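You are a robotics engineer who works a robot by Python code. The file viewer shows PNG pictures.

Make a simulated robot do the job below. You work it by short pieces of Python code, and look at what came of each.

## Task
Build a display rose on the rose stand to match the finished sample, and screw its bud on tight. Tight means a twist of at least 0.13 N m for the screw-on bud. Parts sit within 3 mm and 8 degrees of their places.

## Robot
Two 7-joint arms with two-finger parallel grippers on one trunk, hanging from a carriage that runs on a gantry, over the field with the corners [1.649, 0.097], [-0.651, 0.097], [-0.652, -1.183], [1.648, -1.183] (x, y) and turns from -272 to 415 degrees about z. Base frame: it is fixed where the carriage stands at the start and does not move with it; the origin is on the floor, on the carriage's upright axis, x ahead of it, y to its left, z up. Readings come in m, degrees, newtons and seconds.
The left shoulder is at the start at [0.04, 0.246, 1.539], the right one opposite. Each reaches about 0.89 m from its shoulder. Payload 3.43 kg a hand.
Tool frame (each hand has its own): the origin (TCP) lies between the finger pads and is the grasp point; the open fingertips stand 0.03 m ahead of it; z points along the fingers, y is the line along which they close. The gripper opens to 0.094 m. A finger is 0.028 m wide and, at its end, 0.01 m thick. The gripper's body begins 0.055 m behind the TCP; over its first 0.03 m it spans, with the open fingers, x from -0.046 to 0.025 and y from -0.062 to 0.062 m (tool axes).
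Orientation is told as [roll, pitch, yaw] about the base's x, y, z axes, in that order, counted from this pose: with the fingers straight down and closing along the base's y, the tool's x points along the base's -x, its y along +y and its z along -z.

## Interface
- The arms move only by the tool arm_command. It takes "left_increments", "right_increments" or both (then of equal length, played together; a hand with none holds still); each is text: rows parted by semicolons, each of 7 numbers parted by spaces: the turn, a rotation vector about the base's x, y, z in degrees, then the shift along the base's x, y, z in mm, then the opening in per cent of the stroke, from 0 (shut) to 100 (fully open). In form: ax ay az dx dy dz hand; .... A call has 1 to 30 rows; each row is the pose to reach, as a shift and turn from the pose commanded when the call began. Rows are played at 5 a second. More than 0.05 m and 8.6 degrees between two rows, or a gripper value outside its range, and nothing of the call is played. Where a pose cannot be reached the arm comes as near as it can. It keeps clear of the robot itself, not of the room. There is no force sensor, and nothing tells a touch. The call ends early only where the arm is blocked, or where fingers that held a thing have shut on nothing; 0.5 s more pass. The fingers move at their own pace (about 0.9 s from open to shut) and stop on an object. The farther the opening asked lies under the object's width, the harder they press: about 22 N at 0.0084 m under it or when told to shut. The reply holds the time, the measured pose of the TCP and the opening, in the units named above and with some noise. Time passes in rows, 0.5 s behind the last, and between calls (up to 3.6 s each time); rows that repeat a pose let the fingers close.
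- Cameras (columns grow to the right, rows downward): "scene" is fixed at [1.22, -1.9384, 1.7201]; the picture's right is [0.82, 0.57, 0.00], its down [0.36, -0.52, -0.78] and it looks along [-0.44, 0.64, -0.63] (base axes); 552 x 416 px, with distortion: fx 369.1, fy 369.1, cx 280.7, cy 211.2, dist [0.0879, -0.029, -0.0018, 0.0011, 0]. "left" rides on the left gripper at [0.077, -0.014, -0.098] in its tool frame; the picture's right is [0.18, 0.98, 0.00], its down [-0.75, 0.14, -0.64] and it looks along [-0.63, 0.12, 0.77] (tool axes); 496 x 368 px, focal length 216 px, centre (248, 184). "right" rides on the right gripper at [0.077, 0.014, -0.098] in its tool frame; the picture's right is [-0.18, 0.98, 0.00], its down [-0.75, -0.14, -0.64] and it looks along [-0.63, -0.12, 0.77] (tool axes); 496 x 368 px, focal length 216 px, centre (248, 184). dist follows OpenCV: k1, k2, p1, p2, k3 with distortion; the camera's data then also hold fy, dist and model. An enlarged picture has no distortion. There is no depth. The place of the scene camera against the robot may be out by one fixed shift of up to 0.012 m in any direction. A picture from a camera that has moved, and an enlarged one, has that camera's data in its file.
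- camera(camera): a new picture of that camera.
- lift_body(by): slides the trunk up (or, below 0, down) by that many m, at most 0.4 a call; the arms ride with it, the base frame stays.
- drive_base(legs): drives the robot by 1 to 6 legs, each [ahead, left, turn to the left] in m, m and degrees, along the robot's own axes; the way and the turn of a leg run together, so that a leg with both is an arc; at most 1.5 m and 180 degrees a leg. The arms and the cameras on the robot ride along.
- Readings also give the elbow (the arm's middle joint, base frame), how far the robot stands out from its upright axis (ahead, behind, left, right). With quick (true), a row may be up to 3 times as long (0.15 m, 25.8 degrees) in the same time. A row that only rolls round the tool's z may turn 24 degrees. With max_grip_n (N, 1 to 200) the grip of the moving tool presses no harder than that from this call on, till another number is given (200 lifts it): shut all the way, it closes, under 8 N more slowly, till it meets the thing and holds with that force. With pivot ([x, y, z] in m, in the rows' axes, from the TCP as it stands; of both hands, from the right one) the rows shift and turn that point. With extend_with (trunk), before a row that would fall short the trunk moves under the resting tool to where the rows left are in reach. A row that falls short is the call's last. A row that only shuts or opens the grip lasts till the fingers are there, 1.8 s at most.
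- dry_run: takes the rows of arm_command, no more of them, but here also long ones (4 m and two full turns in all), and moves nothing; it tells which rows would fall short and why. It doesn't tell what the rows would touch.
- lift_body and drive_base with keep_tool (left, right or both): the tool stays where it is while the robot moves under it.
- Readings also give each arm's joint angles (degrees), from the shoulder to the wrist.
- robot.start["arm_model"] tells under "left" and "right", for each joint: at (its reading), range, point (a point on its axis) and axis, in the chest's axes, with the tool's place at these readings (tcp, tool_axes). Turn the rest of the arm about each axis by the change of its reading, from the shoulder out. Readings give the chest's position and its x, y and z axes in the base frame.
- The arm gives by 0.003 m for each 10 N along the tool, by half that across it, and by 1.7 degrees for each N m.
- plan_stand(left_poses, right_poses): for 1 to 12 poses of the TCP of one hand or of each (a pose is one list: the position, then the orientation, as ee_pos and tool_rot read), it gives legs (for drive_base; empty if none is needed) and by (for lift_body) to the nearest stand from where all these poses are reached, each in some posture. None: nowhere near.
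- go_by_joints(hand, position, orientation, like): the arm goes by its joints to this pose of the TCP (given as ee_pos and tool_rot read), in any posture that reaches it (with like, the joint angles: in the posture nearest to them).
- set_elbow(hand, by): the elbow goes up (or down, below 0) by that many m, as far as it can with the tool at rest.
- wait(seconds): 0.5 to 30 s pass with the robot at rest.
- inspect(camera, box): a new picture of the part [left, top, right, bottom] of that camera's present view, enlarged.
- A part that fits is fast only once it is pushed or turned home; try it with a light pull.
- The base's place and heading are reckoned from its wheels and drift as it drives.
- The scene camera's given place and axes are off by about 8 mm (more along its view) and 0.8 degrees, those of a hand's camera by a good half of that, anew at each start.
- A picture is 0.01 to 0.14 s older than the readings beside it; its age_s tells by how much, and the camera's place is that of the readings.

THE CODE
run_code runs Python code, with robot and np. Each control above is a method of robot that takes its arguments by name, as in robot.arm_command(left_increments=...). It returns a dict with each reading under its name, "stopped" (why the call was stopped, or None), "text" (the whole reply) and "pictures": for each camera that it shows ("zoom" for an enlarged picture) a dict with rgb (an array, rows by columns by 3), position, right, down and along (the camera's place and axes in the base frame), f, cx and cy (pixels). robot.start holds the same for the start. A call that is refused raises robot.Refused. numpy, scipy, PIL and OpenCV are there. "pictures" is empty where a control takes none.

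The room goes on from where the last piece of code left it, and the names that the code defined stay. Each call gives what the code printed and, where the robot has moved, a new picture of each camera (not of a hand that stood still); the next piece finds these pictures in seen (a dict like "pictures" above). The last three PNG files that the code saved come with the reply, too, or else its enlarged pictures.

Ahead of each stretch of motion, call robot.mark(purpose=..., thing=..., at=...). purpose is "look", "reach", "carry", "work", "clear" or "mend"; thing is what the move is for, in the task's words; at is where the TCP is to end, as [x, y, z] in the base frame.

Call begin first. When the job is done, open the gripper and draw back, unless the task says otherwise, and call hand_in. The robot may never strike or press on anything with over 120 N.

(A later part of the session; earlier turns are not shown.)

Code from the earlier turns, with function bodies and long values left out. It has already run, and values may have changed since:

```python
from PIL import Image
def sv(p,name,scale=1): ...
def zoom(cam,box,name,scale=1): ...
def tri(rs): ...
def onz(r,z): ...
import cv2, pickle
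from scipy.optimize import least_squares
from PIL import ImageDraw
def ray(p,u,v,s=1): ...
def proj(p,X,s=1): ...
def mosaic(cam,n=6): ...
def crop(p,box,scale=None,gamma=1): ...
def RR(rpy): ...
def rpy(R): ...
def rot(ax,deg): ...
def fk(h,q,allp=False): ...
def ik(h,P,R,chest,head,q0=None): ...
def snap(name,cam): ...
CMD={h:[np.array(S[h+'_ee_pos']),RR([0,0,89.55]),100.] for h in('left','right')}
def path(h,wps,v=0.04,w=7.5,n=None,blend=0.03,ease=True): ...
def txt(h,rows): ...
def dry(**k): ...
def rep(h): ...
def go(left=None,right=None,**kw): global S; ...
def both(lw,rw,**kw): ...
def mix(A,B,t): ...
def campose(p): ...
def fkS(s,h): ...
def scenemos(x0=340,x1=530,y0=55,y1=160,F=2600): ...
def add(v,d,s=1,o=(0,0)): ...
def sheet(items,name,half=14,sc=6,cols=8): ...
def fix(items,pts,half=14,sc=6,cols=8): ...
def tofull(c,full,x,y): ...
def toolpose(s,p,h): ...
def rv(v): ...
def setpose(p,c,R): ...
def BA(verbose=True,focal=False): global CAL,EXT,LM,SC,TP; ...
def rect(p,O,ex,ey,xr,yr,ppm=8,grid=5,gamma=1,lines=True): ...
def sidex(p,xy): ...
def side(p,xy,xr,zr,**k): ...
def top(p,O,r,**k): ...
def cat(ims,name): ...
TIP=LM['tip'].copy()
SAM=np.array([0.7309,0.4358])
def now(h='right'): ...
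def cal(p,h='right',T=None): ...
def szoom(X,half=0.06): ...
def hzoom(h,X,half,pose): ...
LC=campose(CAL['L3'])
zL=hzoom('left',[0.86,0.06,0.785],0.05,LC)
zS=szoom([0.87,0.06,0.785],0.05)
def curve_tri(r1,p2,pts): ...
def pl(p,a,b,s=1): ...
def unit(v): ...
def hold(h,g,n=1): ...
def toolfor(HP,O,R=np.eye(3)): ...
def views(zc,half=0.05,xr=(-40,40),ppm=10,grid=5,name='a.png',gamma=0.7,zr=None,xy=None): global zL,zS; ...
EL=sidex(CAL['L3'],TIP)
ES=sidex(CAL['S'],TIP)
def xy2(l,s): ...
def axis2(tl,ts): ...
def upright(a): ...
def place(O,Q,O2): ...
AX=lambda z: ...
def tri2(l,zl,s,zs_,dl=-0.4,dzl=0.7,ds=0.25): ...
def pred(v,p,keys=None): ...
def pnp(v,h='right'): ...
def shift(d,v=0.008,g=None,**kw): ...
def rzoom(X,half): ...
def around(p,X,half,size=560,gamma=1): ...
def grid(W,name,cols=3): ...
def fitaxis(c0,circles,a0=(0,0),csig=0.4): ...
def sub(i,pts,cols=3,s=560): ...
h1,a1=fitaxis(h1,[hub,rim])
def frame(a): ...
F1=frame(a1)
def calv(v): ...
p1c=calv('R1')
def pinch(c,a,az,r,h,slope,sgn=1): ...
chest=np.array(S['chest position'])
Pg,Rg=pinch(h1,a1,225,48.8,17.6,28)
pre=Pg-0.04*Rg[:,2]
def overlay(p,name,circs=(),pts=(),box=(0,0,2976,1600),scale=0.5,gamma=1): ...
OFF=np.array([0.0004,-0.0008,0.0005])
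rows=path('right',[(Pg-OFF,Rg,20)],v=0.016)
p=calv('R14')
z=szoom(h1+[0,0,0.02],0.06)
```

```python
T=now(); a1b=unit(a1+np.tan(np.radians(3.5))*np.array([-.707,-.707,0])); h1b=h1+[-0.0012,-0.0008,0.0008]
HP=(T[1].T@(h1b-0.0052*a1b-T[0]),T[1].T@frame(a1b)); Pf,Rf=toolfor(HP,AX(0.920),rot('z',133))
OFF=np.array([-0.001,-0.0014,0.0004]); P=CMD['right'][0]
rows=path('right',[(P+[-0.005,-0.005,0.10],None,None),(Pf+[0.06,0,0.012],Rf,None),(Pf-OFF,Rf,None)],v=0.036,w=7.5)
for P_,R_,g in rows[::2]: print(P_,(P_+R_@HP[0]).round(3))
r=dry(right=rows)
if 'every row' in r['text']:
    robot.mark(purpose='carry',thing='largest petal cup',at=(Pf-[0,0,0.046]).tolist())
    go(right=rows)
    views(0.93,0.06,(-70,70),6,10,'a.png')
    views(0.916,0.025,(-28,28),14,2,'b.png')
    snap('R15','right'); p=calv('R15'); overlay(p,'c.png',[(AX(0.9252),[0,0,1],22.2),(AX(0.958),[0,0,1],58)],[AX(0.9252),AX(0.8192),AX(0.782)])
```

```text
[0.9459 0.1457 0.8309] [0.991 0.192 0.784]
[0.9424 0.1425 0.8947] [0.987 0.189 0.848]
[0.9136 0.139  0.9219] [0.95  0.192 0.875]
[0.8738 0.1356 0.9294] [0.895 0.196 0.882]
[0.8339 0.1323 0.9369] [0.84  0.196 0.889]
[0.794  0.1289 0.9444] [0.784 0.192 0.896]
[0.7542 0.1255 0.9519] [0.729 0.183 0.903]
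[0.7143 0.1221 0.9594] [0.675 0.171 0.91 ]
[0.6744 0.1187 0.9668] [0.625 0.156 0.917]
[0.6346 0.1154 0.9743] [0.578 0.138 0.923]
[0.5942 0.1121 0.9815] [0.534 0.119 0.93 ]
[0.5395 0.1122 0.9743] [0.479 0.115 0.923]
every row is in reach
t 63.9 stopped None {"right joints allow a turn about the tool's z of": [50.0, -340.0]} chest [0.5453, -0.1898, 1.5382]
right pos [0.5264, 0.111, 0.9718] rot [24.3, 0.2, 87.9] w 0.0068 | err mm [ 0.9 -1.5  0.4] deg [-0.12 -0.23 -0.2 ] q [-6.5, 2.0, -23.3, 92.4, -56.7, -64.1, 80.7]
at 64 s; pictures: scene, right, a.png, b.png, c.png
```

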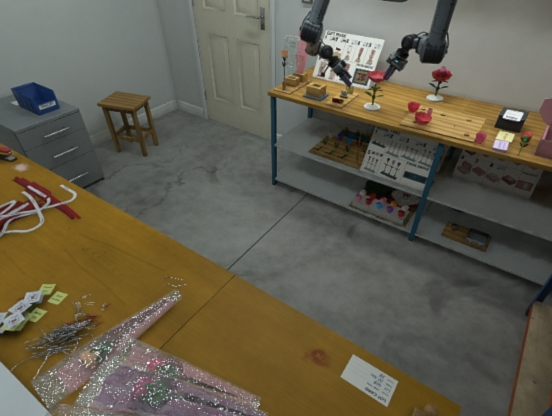

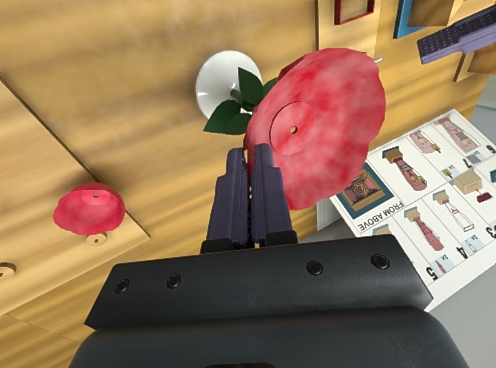

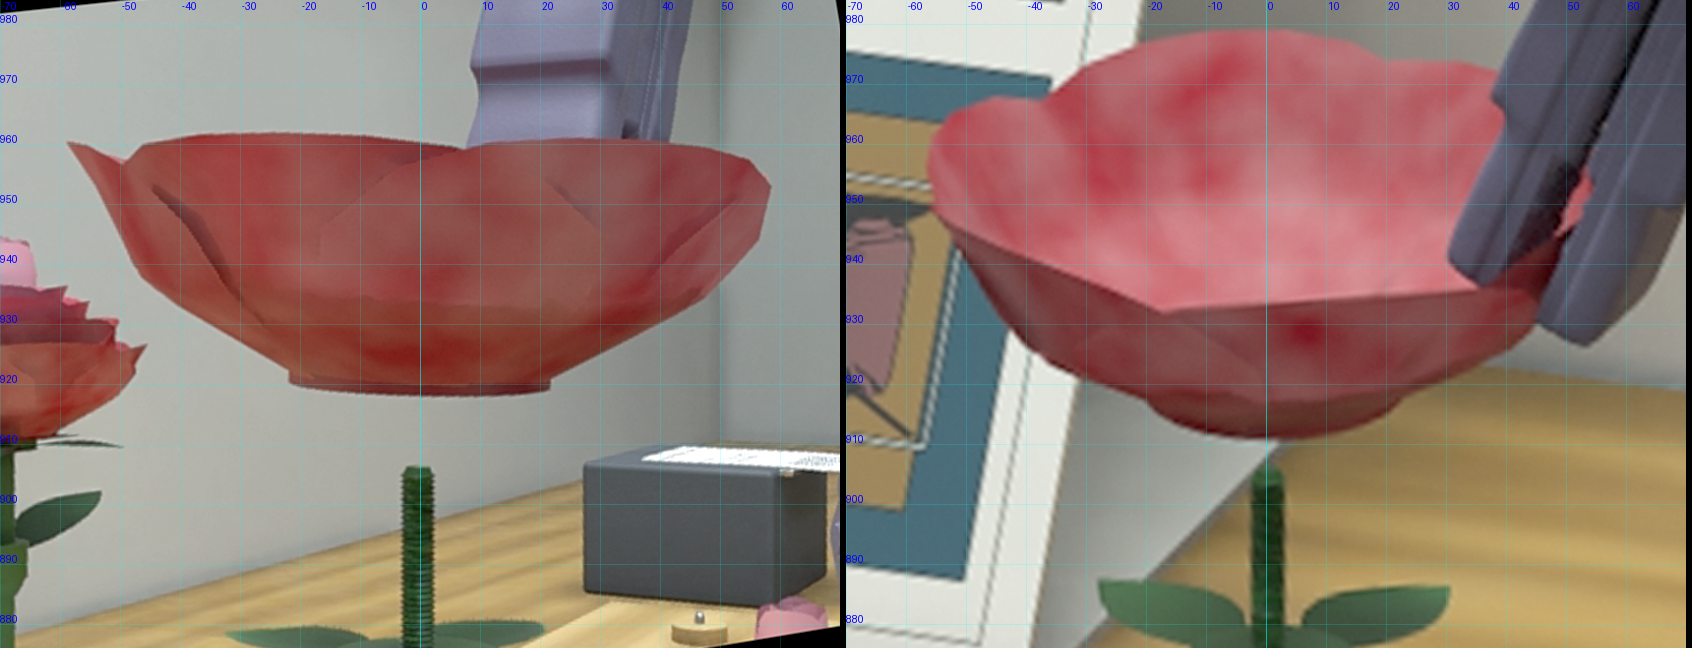

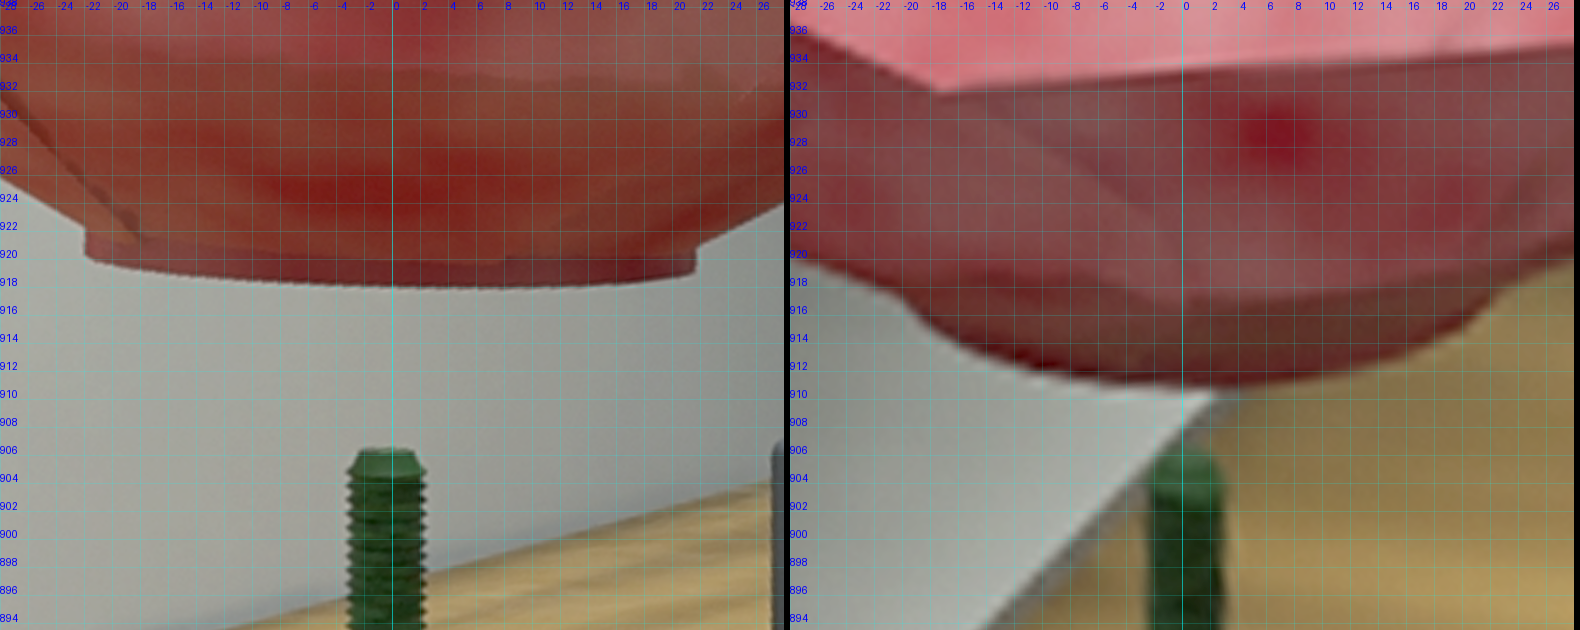

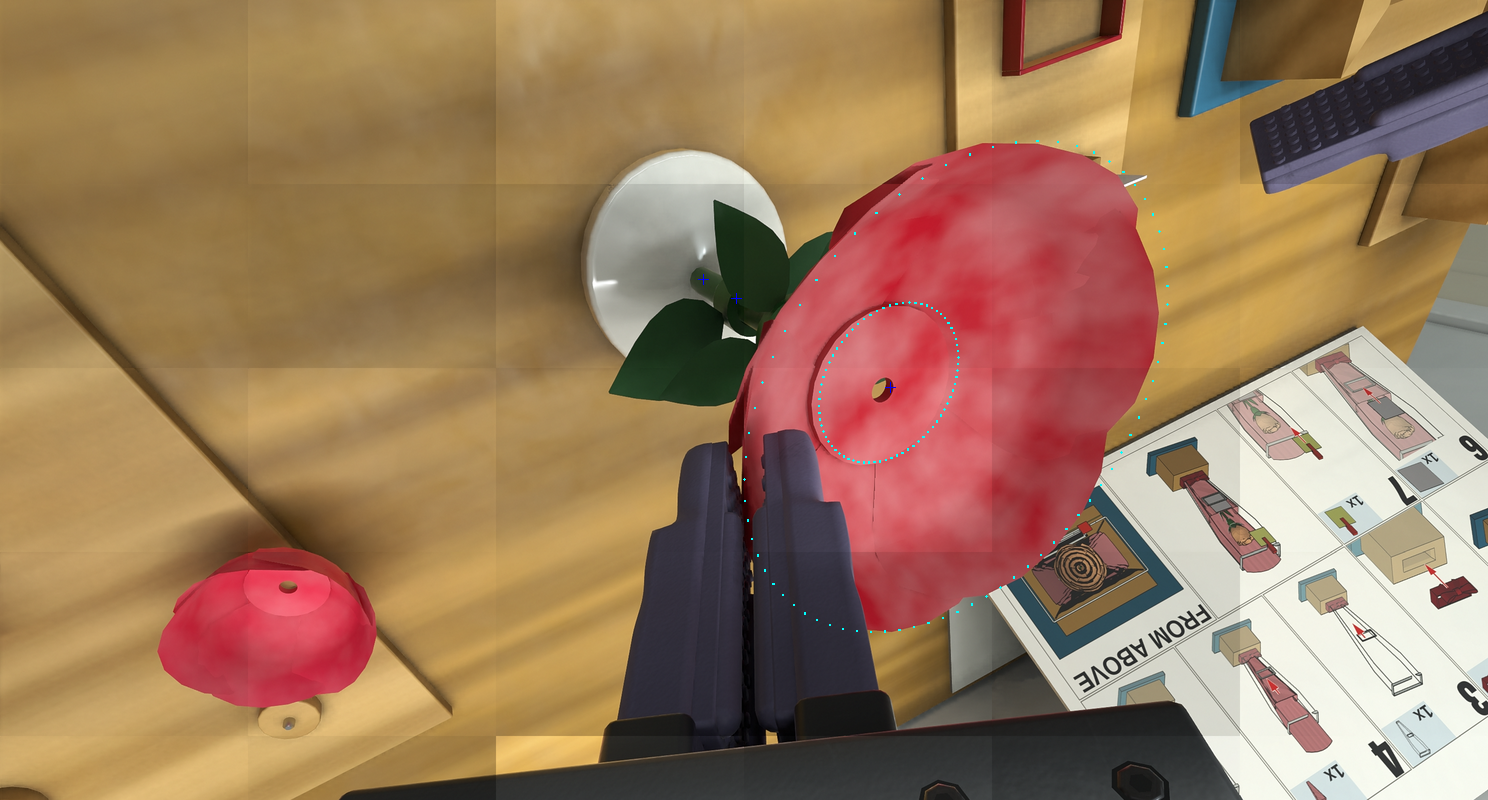

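```python
from scipy.ndimage import gaussian_filter
REG=dict(L=[-0.42,0.7],S=[0.25,0.0])
def arr(p,xr,zr,ppm): return np.array(side(p,TIP,xr,zr,ppm=ppm,grid=0)).astype(float)
def rodx(p,z0,z1):
    a=arr(p,(-6,6),(z0,z1),20).mean(0); g=np.abs(np.gradient(gaussian_filter(a[:,0],2))); out=[]
    for lo,hi in((35,85),(155,205)):
        i=lo+np.argmax(g[lo:hi]); j=np.arange(i-8,i+9); out.append((j*g[j]**2).sum()/(g[j]**2).sum()/20-6)
    return np.mean(out),out[1]-out[0]
def hubfit(zh,r0,rod=None,fS=0.88,name='b.png',fixr=False,cx=(0,0)):
    global zL,zS
    X=AX(zh/1000); zL=hzoom('left',X,0.03,LC); zS=szoom(X,0.05); rs=[]; wt=[]; ims=[]; pts={}
    for key,p,E,fr,c0 in(('L',zL,EL,1,cx[0]),('S',zS,ES,fS,cx[1])):
        if rod and key=='L':
            x,w=rodx(p,*rod); print('rod x',round(x,2),'w',round(w,2))
            if abs(w-5.5)<0.5: REG['L'][0]=x
        ppm=16; xr=(-r0-8,r0+8); zr=(zh-14,zh+8); a=gaussian_filter(arr(p,xr,zr,ppm),(1,1,0)); red=(a[...,0]-a[...,1])/(a[...,0]+a[...,1]+20)-0.6*np.clip(a[...,1]-a[...,2],0,None)/(a[...,1]+a[...,2]+20)
        m=red>0.12; lum=a[...,1]; P=[]
        def edge(prof,i):
            g=np.abs(np.gradient(prof)); j=np.arange(max(i-12,0),min(i+13,len(g))); k=j[np.argmax(g[j])]; j=np.arange(max(k-7,0),min(k+8,len(g))); return (j*g[j]**2).sum()/(g[j]**2).sum()
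        for x in np.linspace(-r0*fr*.94,r0*fr*.94,41)+c0:
            if abs(x)<4: continue
            c=int(round((x-xr[0])*ppm)); col=m[:,c]
            if not col[:20].any() or col.all(): continue
            i=20+np.argmin(col[20:]); P.append((xr[0]+c/ppm,zr[1]-edge(lum[:,c],i)/ppm,0))
        if key=='L':
            for q,sg in((P[0],-1),(P[-1],1)):
                for dz in(1.2,1.5):
                    row=int(round((zr[1]-q[1]-dz)*ppm)); c=int((q[0]-xr[0])*ppm)
                    while 0<c<m.shape[1]-1 and m[row,c]: c+=sg
                    P.append((xr[0]+edge(lum[row],c)/ppm,zr[1]-row/ppm,sg))
        pts[key]=(np.array(P),p,E,xr,zr)
    t=np.linspace(0,2*np.pi,721)
    def curve(x,key):
        P,p,E,_,_=pts[key]; a=axis2(x[3],x[4]); F=frame(a); C=AX(x[2]/1000)+xy2(x[0],x[1])/1000+x[5]/1000*(np.outer(np.cos(t),F[:,0])+np.outer(np.sin(t),F[:,1]))
        nrm=np.cross([0,0,1],E); o=p['position']; Y=o+(C-o)*(((AX(0)-o)@nrm)/((C-o)@nrm))[:,None]
        return np.c_[(Y-AX(0))@E*1000+REG[key][0],Y[:,2]*1000+REG[key][1]]
    def f(x):
        out=[]
        for key in 'LS':
            c=curve(x,key); i0,i1=np.argmin(c[:,0]),np.argmax(c[:,0]); cc_=np.roll(c[:-1],-i0,0); k=(i1-i0)%720; A,B=cc_[:k+1],cc_[k:][::-1]
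            for px,pz,sg in pts[key][0]:
                out.append((min(np.interp(px,A[:,0],A[:,1]),np.interp(px,B[:,0],B[:,1]))-pz+(x[6] if key=='S' else 0))*(1 if key=='L' else .6) if sg==0 else 2*((c[i1,0] if sg>0 else c[i0,0])-px))
        return np.r_[out,x[6]*0.5,(x[5]-r0)*(10 if fixr else 0)]
    s=least_squares(f,[cx[0],cx[1],zh,0,0,r0,0],loss='soft_l1',f_scale=0.08,diff_step=None)
    print('offL %.2f offS %.2f z %.2f tiltL %.1f tiltS %.1f r %.2f dzS %.2f'%tuple(s.x),'med res',np.median(np.abs(s.fun)).round(3))
    for key in 'LS':
        P,p,E,xr,zr=pts[key]; zr=(zh-24,zh+12); ppm=760/(xr[1]-xr[0]); im=side(p,TIP,xr,zr,ppm=ppm,grid=2,gamma=.7,lines=False); d=ImageDraw.Draw(im)
        for x,z in curve(s.x,key)[::8]: d.point([(x-xr[0])*ppm,(zr[1]-z)*ppm],fill=(0,255,255))
        for x,z,_ in P: u,v=(x-xr[0])*ppm,(zr[1]-z)*ppm; d.ellipse([u-1,v-1,u+1,v+1],fill=(255,255,0))
        ims.append(im)
    cat(ims,name); return s.x
x=hubfit(919,21.8,rod=(892,902))
```

```text
rod x -0.43 w 5.34
offL 0.30 offS 1.05 z 919.21 tiltL 1.5 tiltS -1.0 r 21.87 dzS 0.19 med res 0.033
at 64 s; pictures: b.png
```

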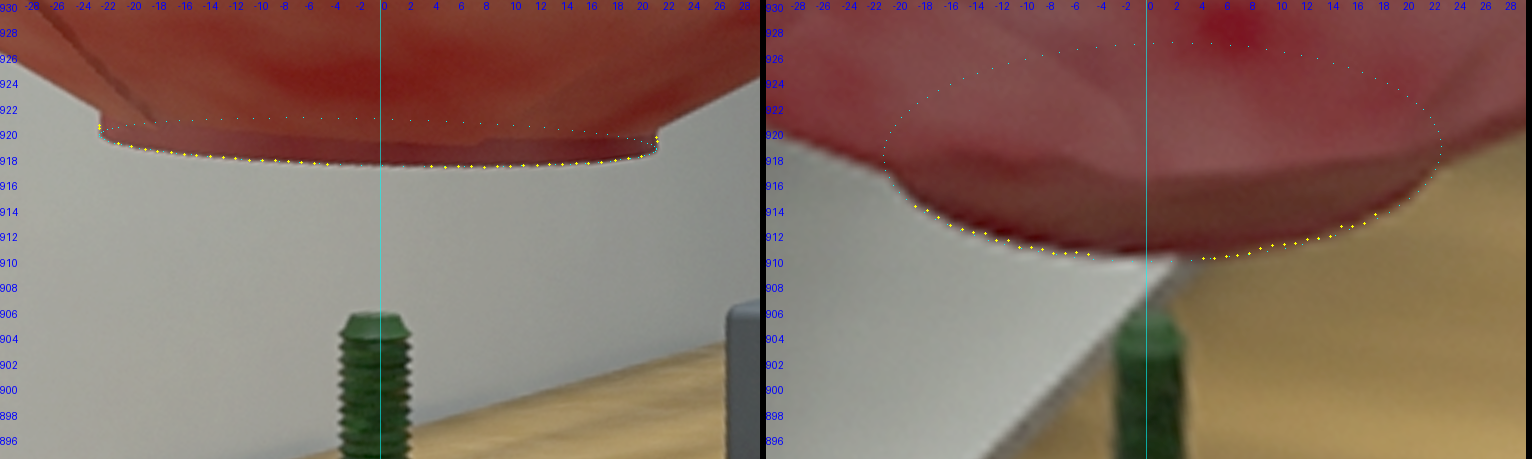

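```python
def align(x,z,v=0.008,k=1):
    O=AX(x[2]/1000)+xy2(x[0],x[1])/1000*k
    return go(right=path('right',[place(O,upright(axis2(x[3],x[4])),AX(z))],v=v,w=2.5))
align(x,0.9078)
x=hubfit(907.8,21.87,rod=(885,897),fixr=True)
```

```text
t 64.7 stopped None {"right joints allow a turn about the tool's z of": [50.0, -340.0]} chest [0.5453, -0.1898, 1.5382]
right pos [0.5258, 0.1109, 0.9606] rot [24.6, 2.0, 88.0] w 0.0068 | err mm [ 1.  -3.1  1. ] deg [-0.09 -0.22 -0.1 ] q [-5.4, 1.2, -22.4, 89.1, -57.4, -63.3, 80.5]
rod x -0.34 w 5.34
offL 0.30 offS 0.58 z 909.06 tiltL 0.3 tiltS -0.1 r 21.87 dzS 0.08 med res 0.024
at 65 s; pictures: scene, right, b.png
```

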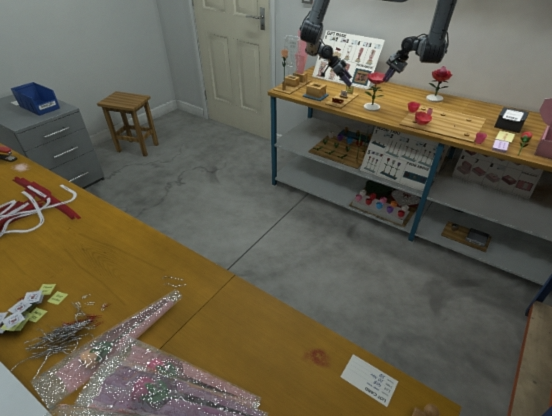

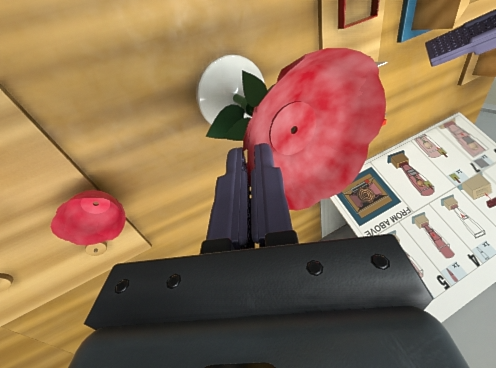

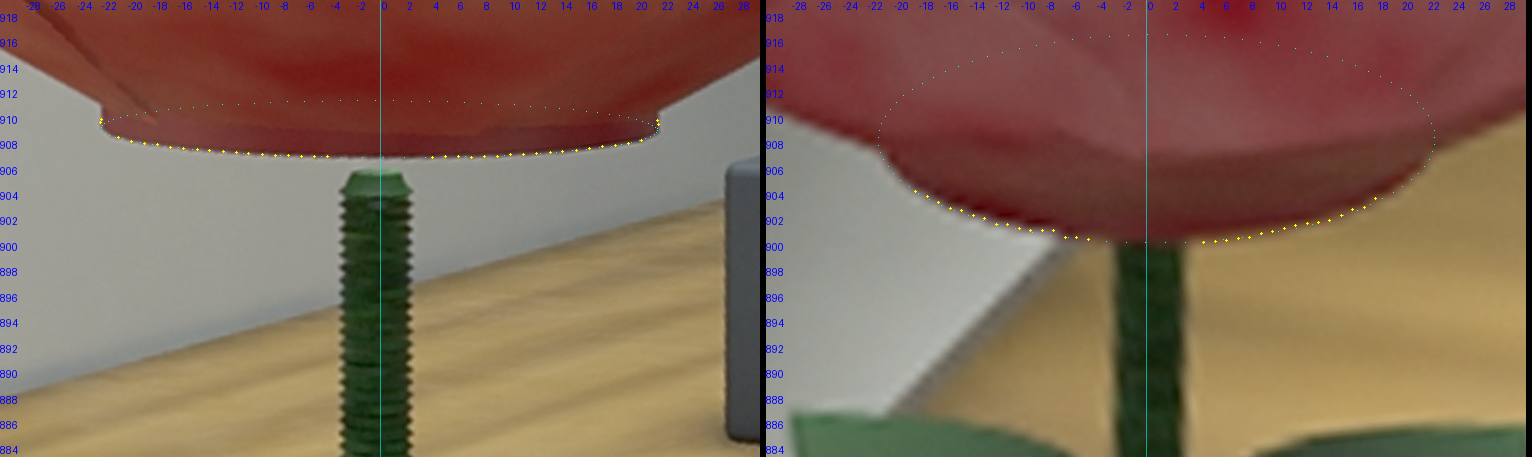

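```python
def down(l,s,zs,g=None):
    P,R,g0=CMD['right']; d=xy2(l,s)/1000
    return go(right=[(P+d+[0,0,-z/1000],R,g0) for z in zs])
down(-0.25,-0.4,(1,3,5.5,8,9.5))
x=hubfit(899.5,21.87,rod=(884,892),fixr=True)
zR=rzoom(AX(0.904),0.02); sv(zR,'a.png',1)
```

```text
t 66.1 stopped None {"right joints allow a turn about the tool's z of": [50.0, -340.0]} chest [0.5452, -0.1898, 1.5382]
right pos [0.5245, 0.113, 0.9509] rot [24.6, 2.0, 87.9] w 0.0068 | err mm [ 0.2 -1.   0.8] deg [-0.1  -0.22 -0.2 ] q [-4.9, 1.9, -23.8, 87.5, -54.6, -61.8, 78.8]
rod x -0.52 w 5.35
offL -0.01 offS -0.59 z 898.51 tiltL 0.0 tiltS -0.0 r 21.87 dzS 0.31 med res 0.029
at 66 s; pictures: scene, right, b.png, a.png
```

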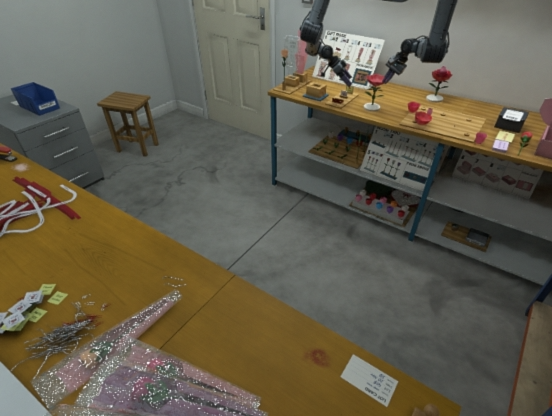

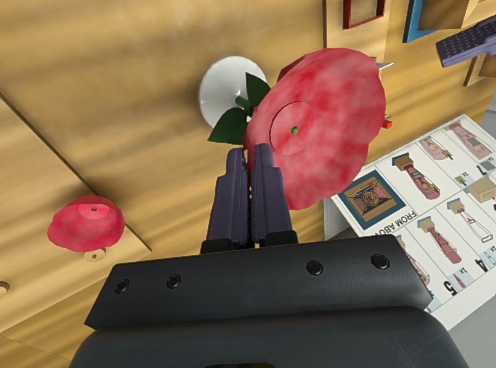

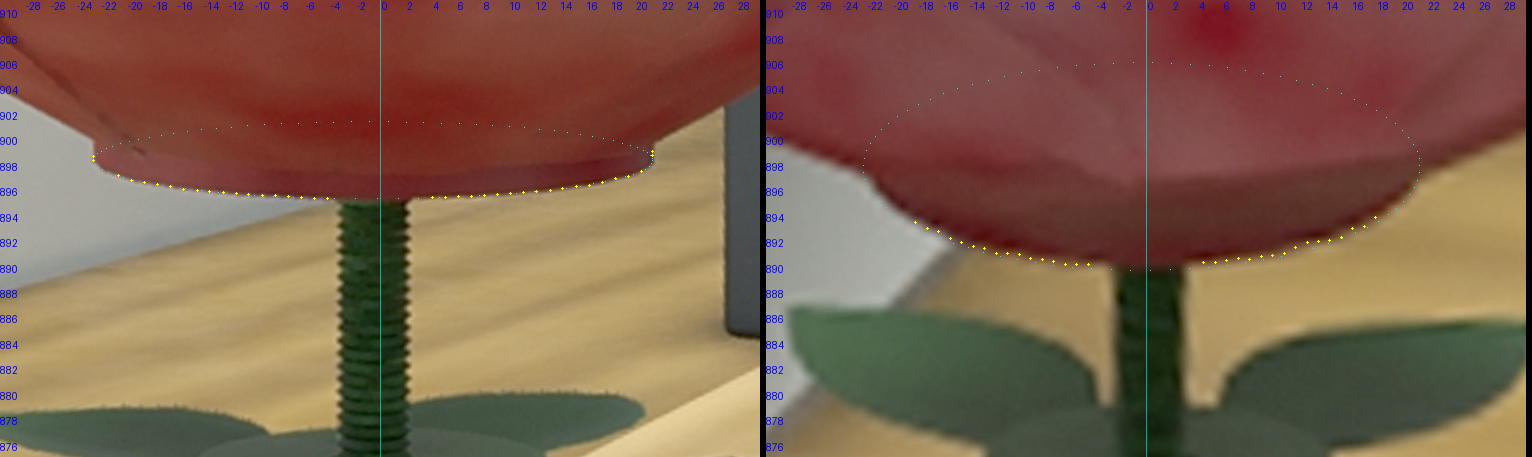

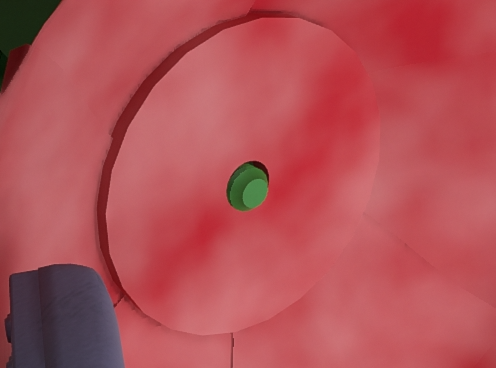

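```python
down(0,0.4,(1.5,5,10,15,19.5,23,24.7))
x=hubfit(874.5,21.87,fixr=True)
views(0.89,0.06,(-70,70),6,10,'a.png')
h2,e=tri([ray(CAL['R3'],1081*2,17*2),ray(calv('R5'),1224*2,23*2),ray(CAL['R0'],1900+350/.7,200+388/.7)]); print(h2,e)
z2c=szoom(h2+[0,0,0.02],0.06)
def around(p,X,half,size=560,gamma=1):
    # virtual camera looking straight at X
    o=p['position']; al=unit(np.array(X)-o); rt=unit(np.cross(al,[0,0,1])); dn=np.cross(al,rt); f=size/2/half*np.linalg.norm(X-o)
    g=(np.arange(size)+.5-size/2)/f; D=al+g[None,:,None]*rt+g[:,None,None]*dn; uv=proj(p,o+D).astype(np.float32)
    a=cv2.remap(p['rgb'],uv[...,0],uv[...,1],cv2.INTER_LINEAR)
    if gamma!=1: a=(255*(a/255.)**gamma).astype(np.uint8)
    return dict(rgb=a,position=o,along=al,right=rt,down=dn,f=f,cx=size/2,cy=size/2)
W=[around(p,h2+[0,0,0.02],0.06) for p in (CAL['R3'],calv('R5'),CAL['R0'],calv('R6'),CAL['L2'],z2c)]
grid(W,'c.png')
```

```text
t 67.7 stopped None {"right joints allow a turn about the tool's z of": [60.0, -340.0]} chest [0.5452, -0.1898, 1.5382]
right pos [0.5249, 0.112, 0.9261] rot [24.6, 2.0, 88.0] w 0.0068 | err mm [ 0.2 -2.2  0.7] deg [-0.09 -0.22 -0.1 ] q [-3.9, 3.2, -26.5, 83.1, -48.8, -57.9, 75.0]
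offL 0.52 offS -0.95 z 874.04 tiltL 0.7 tiltS 1.9 r 21.87 dzS 0.59 med res 0.169
[0.7717 0.0526 0.7769] [2.411259276811745e-05, 0.00010659746428181931, 9.404473680693566e-05]
at 68 s; pictures: scene, right, b.png, a.png, c.png
```

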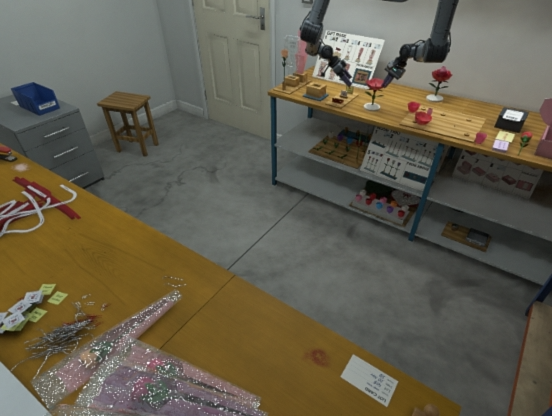

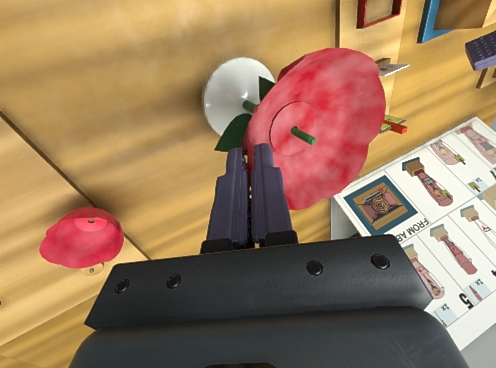

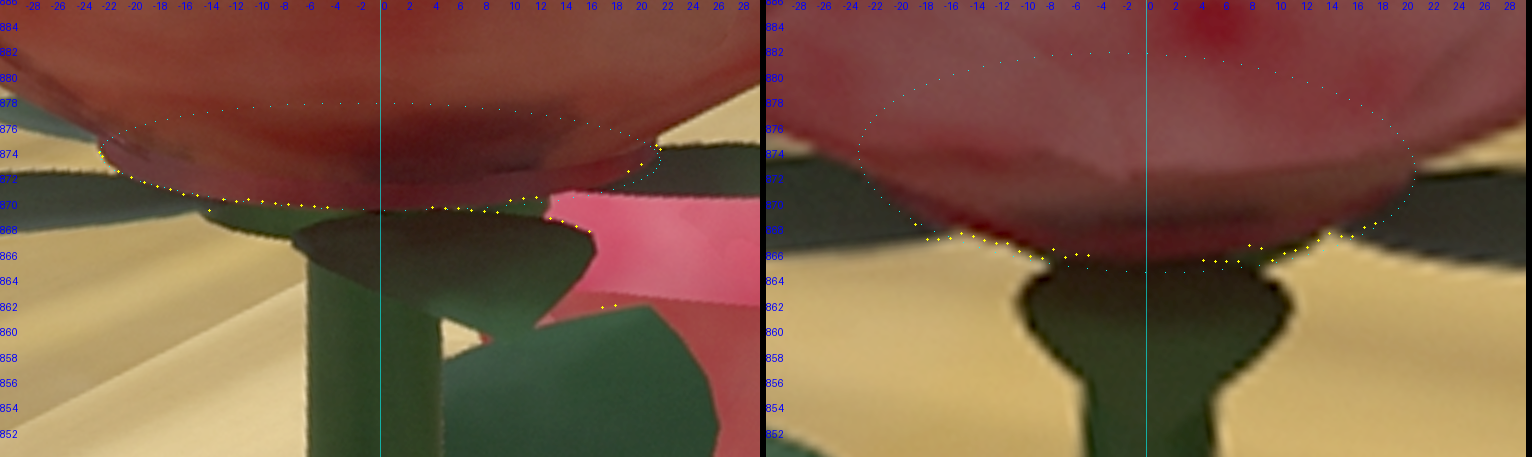

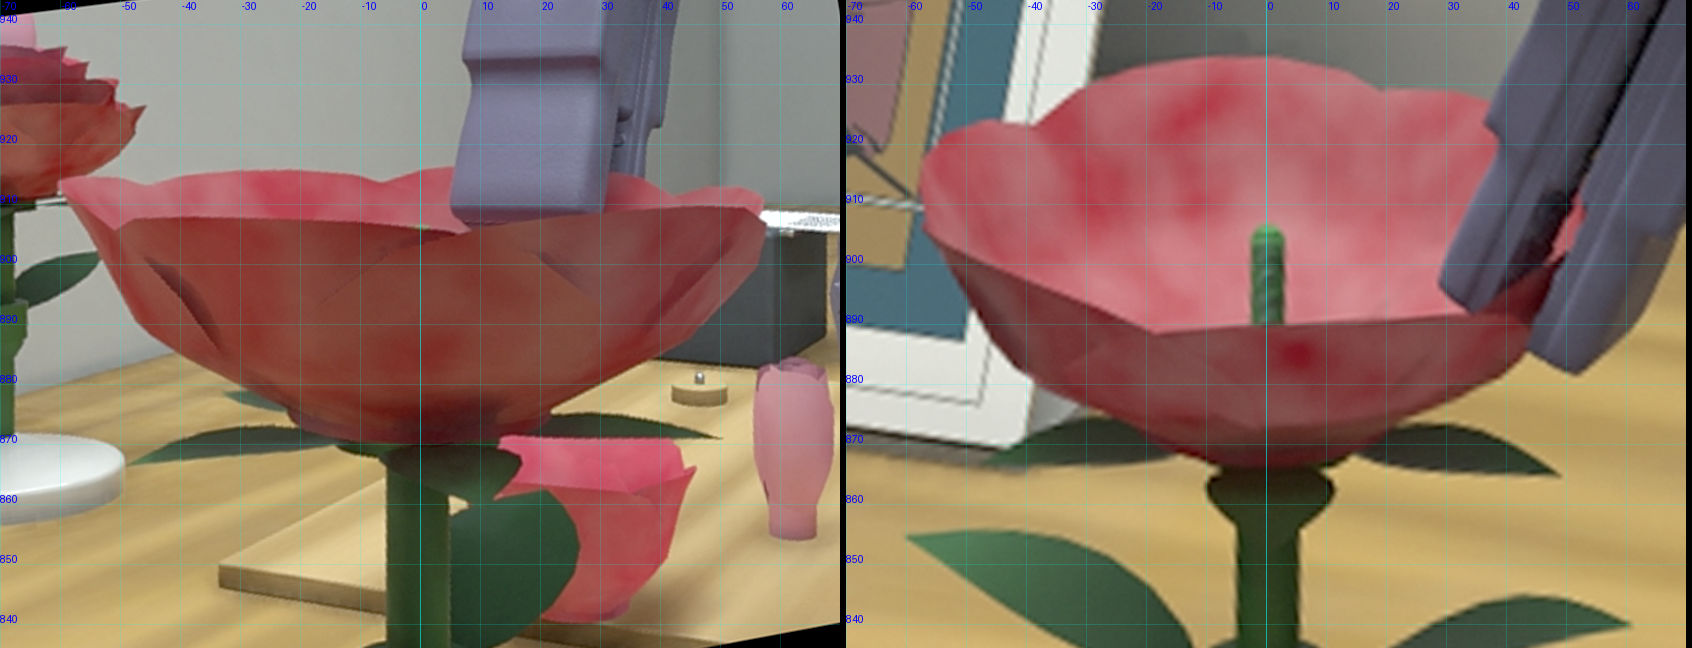

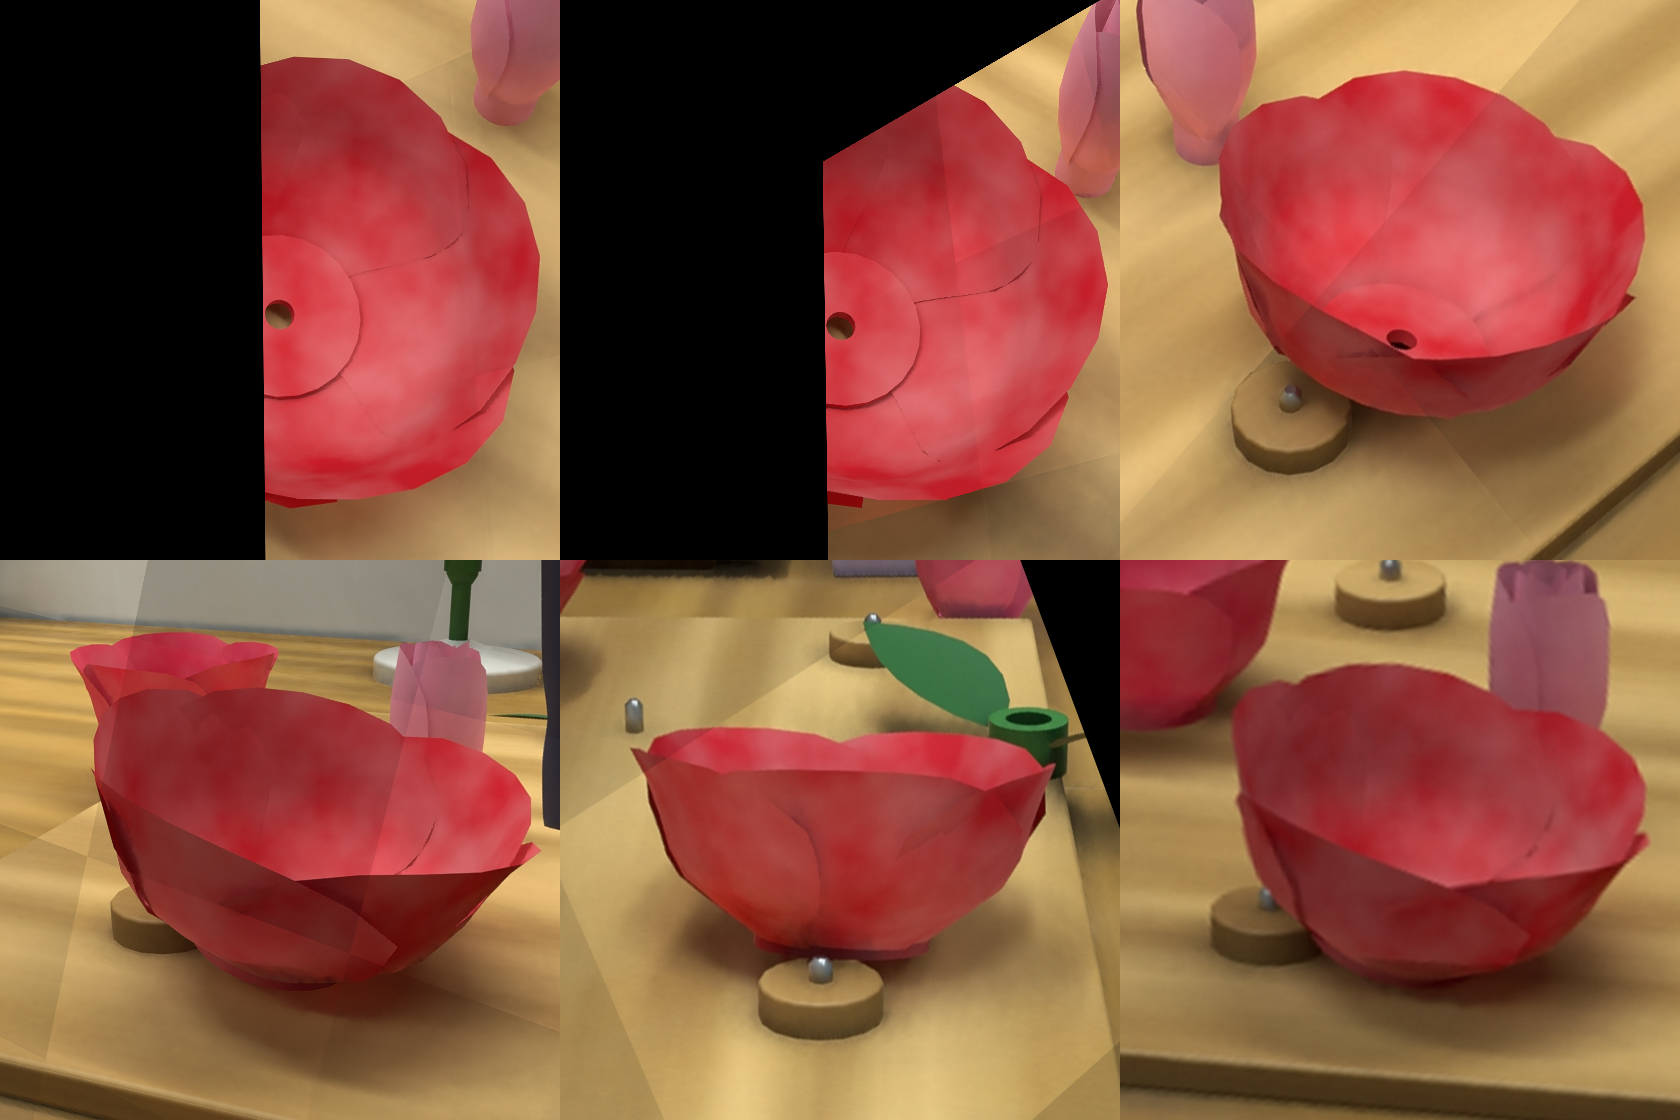

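```python
hub=(0,19,0.3,[sub(0,[(275,235),(315,243),(348,275),(360,320),(341,373),(305,394),(272,397)]),sub(1,[(840,252),(885,265),(914,302),(919,345),(892,390),(845,406)])])
rim=(37,46,1.0,[sub(0,[(295,57),(348,59),(400,80),(492,157),(526,204),(540,257),(535,318),(468,462),(415,488),(350,499)]),sub(1,[(985,101),(1020,141),(1070,190),(1097,231),(1107,284),(1100,340),(1020,472),(950,497),(890,500)]),sub(2,[(1405,71),(1355,78),(1500,95),(1590,144),(1628,175),(1644,225),(1580,338),(1480,358),(1330,315),(1270,277),(1220,160),(1255,106)]),sub(3,[(160,689),(270,688),(340,705),(460,742),(520,780),(480,870),(380,876),(200,836),(140,808),(97,730)]),sub(4,[(690,728),(780,731),(920,732),(1000,740),(940,773),(850,768),(730,771),(633,748),(1055,765)]),sub(5,[(1380,663),(1450,677),(1570,718),(1630,755),(1600,868),(1520,884),(1380,866),(1290,826),(1235,720),(1270,683)])])
fitaxis(h2,[hub],(0.2,0)); h2,a2=fitaxis(h2,[hub,rim],(0.2,0)); F2=frame(a2)
def axside(p,c,a,xr,zr,**k):
    ex=unit(np.cross(c-p['position'],a)); return rect(p,c,ex,a,xr,zr,**k)
cat([axside(CAL['L2'],h2,a2,(-55,55),(-15,50),ppm=7,gamma=.7),axside(calv('R7'),h2,a2,(-55,55),(-15,50),ppm=7,gamma=.6)],'a.png')
cat([rect(CAL['R0'],h2+a2*0.037,F2[:,0],F2[:,1],(-52,52),(-52,52),ppm=5.3,grid=10),rect(CAL['R3'],h2+a2*0.037,F2[:,0],F2[:,1],(-52,52),(-52,52),ppm=5.3,grid=10),top(p1c,np.r_[SAM,0.9215],52,ppm=5.3,grid=10,gamma=0.9,lines=False)],'b.png')
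im=top(p1c,np.r_[SAM,0.9215],52,ppm=10,grid=0); a=np.array(im).astype(float); a=np.clip((a-[80,0,10])*[2,2.2,2.2],0,255).astype(np.uint8); Image.fromarray(a).save('c.png')
```

```text
c [0.7719 0.0526 0.7769] axis [ 0.2252 -0.0832  0.9708] tilt 13.9 h,r [ 0. 19.] rms 0.55
c [0.7721 0.0527 0.777 ] axis [ 0.2194 -0.0264  0.9753] tilt 12.8 h,r [ 0.  19.1 38.4 46.5] rms 0.85
at 68 s; pictures: a.png, b.png, c.png
```

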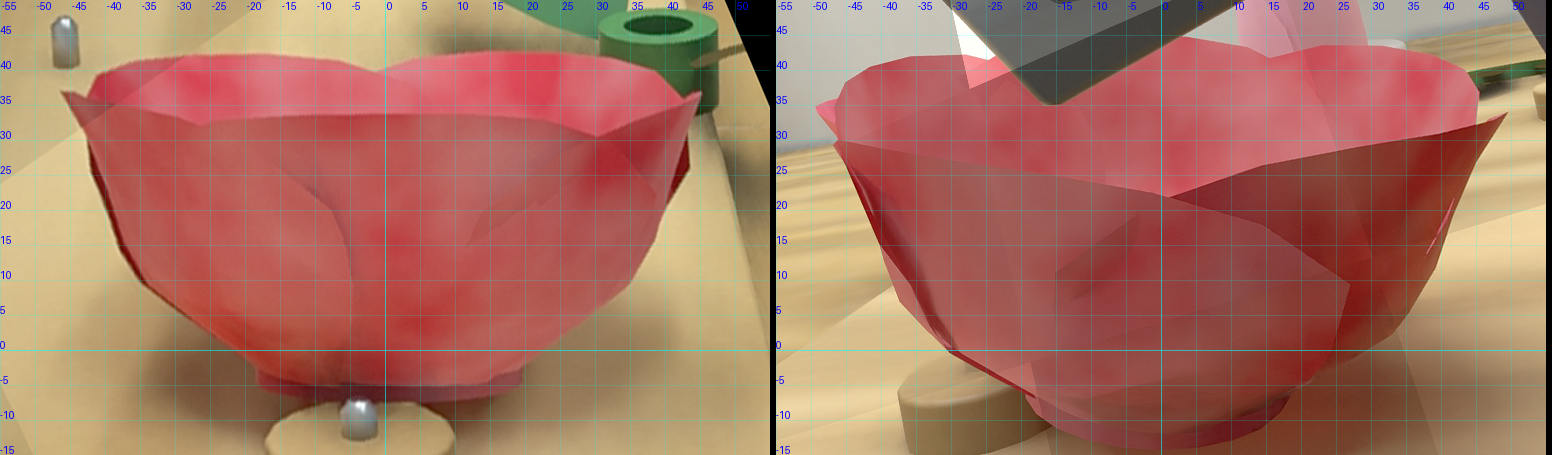

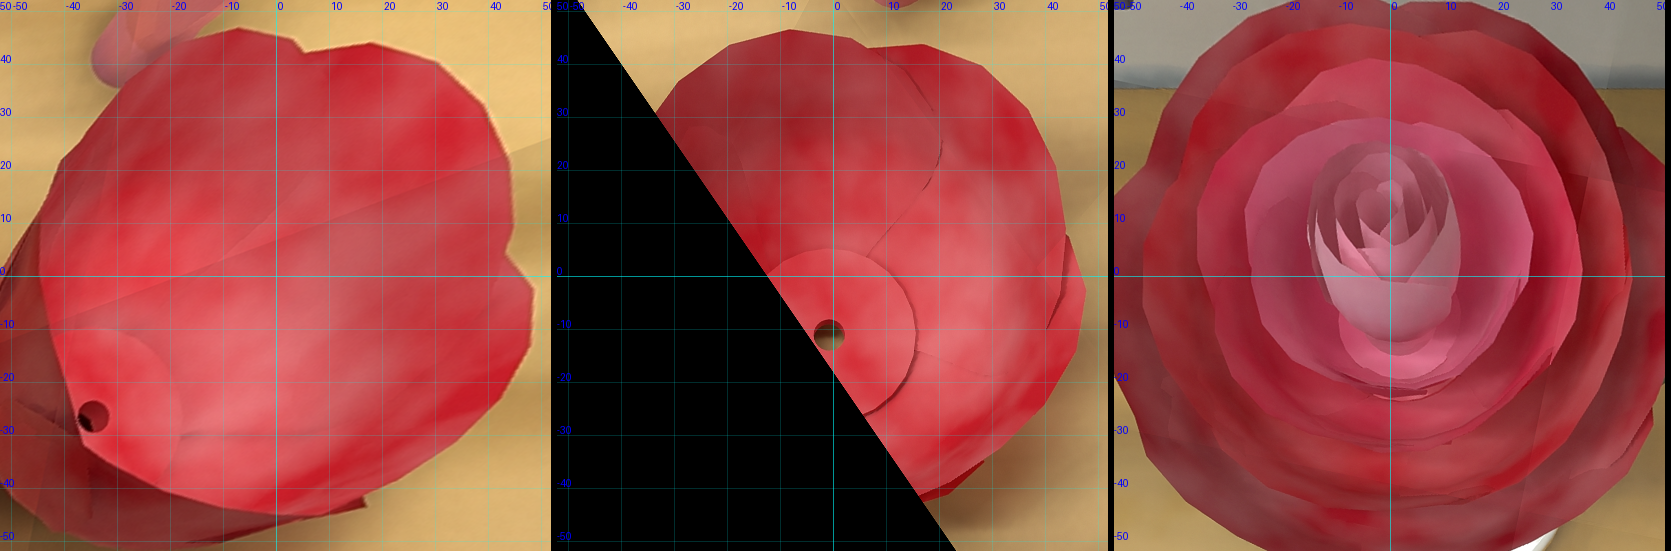

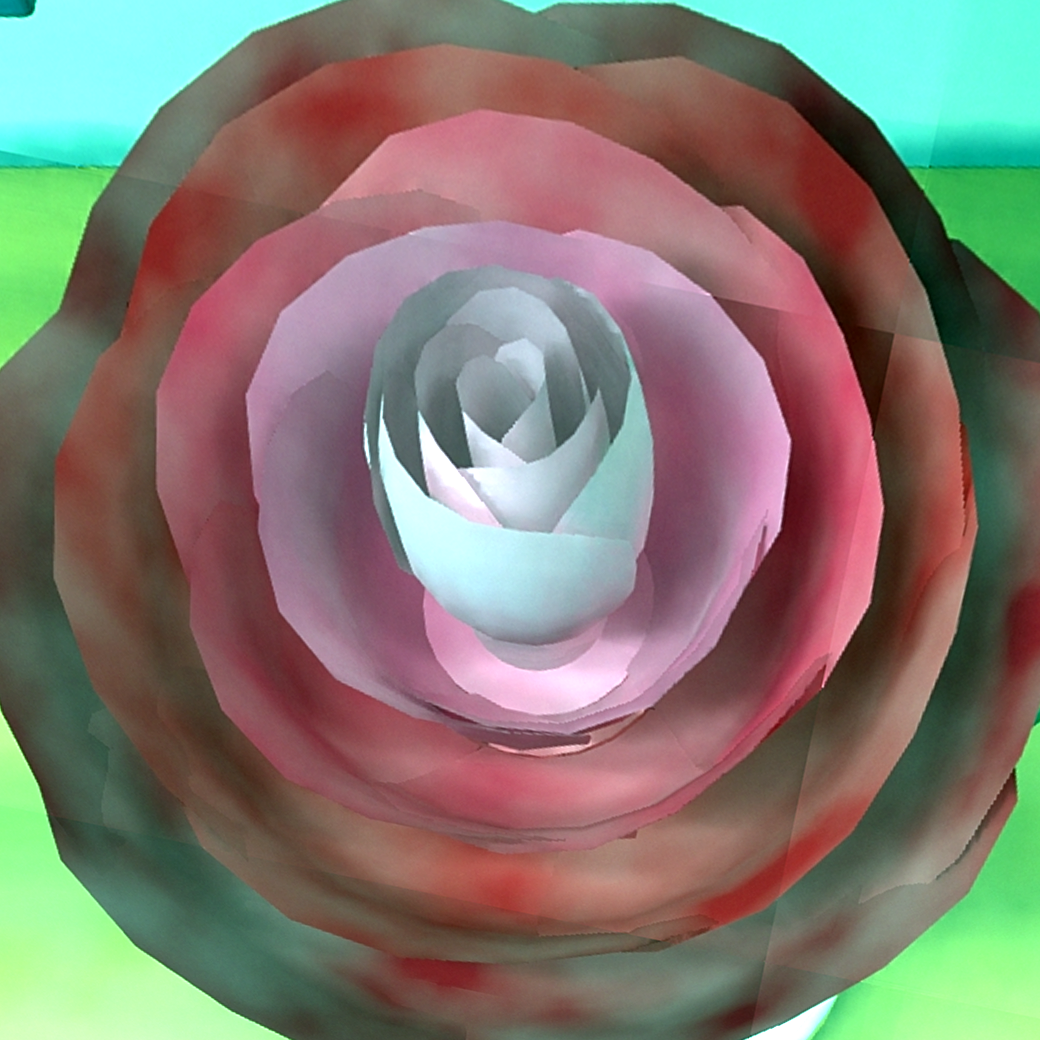

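```python
P,R,_=CMD['right']; up=P-0.04*R[:,2]
for az,yw in ((328,1),(256,73)):
    Pg,Rg=pinch(h2,a2,az,40.3,24,18.5)
    HP=(Rg.T@(h2-0.005*a2-Pg),Rg.T@F2); Pf,Rf=toolfor(HP,AX(0.925),rot('z',yw)); pre=Pg-0.04*Rg[:,2]
    print(az,rpy(Rg),ik('right',Pg,Rg,chest,89.55,[0,10,0,70,0,-40,40])[:2],ik('right',Pf,Rf,chest,89.55,[0,10,-50,80,50,-60,0])[:2])
    dry(right=[(up,R,20),(pre+[-0.03,0,0.06],Rg,22),(Pg,Rg,22),(Pg+[0,0,0.1],Rg,0),(Pf,Rf,0),(Pf-[0,0,0.036],Rf,0)])
```

```text
328 [30.0926  5.3842 58.547 ] (array([-20.7365,   8.9542,  19.3078,  69.3285, -55.9939, -31.4334,
        57.0982]), np.float64(0.003549241834314244)) (array([-12.2772,   6.5651, -42.6761, 102.0744,  -5.433 , -70.8239,
        78.3758]), np.float64(0.0018737178872873794))
every row is in reach
256 [ 16.8897  12.6662 -14.1787] (array([-35.5821,  13.0281, -10.5068,  89.9978,  -7.1567, -31.4014,
       127.4241]), np.float64(0.002919354091850199)) (array([-12.2772,   6.5651, -42.6761, 102.0744,  -5.433 , -70.8239,
        78.3758]), np.float64(0.0018737281988582075))
every row is in reach
at 68 s; pictures: scene
```

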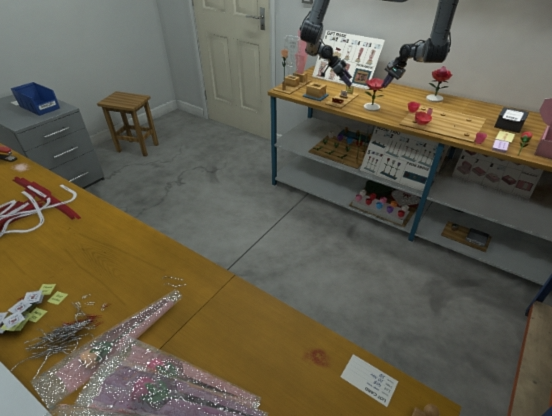

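```python
Pg,Rg=pinch(h2,a2,328,40.3,24,18.5); pre=Pg-0.036*Rg[:,2]; OFF=np.array([-0.0006,-0.0015,0.0003])
robot.mark(purpose='clear',thing='largest petal cup',at=up.tolist())
go(right=[(a,b,19) for a,b,c in hold('right',19)+path('right',[(up,None,None)],v=0.022)])
robot.mark(purpose='reach',thing='second petal cup',at=Pg.tolist())
go(right=path('right',[(pre+[0.005,0,0.075],Rg,22),(pre-OFF,Rg,22)],v=0.04,w=8))
snap('R16','right'); p=calv('R16'); print((now()[0]-CMD['right'][0])*1000)
overlay(p,'a.png',[(h2,a2,19.1),(h2+a2*0.0384,a2,46.5)],[h2]+[LM[k] for k in('pin','p1','p2','A','D')]);
views(0.89,0.06,(-70,70),6,10,'b.png')
```

```text
t 69.5 stopped None {"right joints allow a turn about the tool's z of": [50.0, -340.0]} chest [0.5452, -0.1898, 1.5382]
right pos [0.5407, 0.1119, 0.9613] rot [24.6, 2.0, 87.9] w 0.0176 | err mm [-0.8 -3.  -0.4] deg [-0.1  -0.22 -0.2 ] q [-6.1, 1.7, -20.0, 90.3, -60.6, -63.3, 81.3]
t 72.4 stopped None {"right joints allow a turn about the tool's z of": [140.0, -290.0]} chest [0.5453, -0.1898, 1.5381]
right pos [0.8423, 0.0193, 0.8494] rot [30.1, 5.4, 58.3] w 0.0205 | err mm [ 0.  -0.3  0.5] deg [-0.01  0.01 -0.25] q [-25.6, 19.0, 9.9, 77.9, -55.8, -23.9, 71.8]
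[ 0.0338 -0.2439 -0.045 ]
at 72 s; pictures: scene, right, a.png, b.png
```

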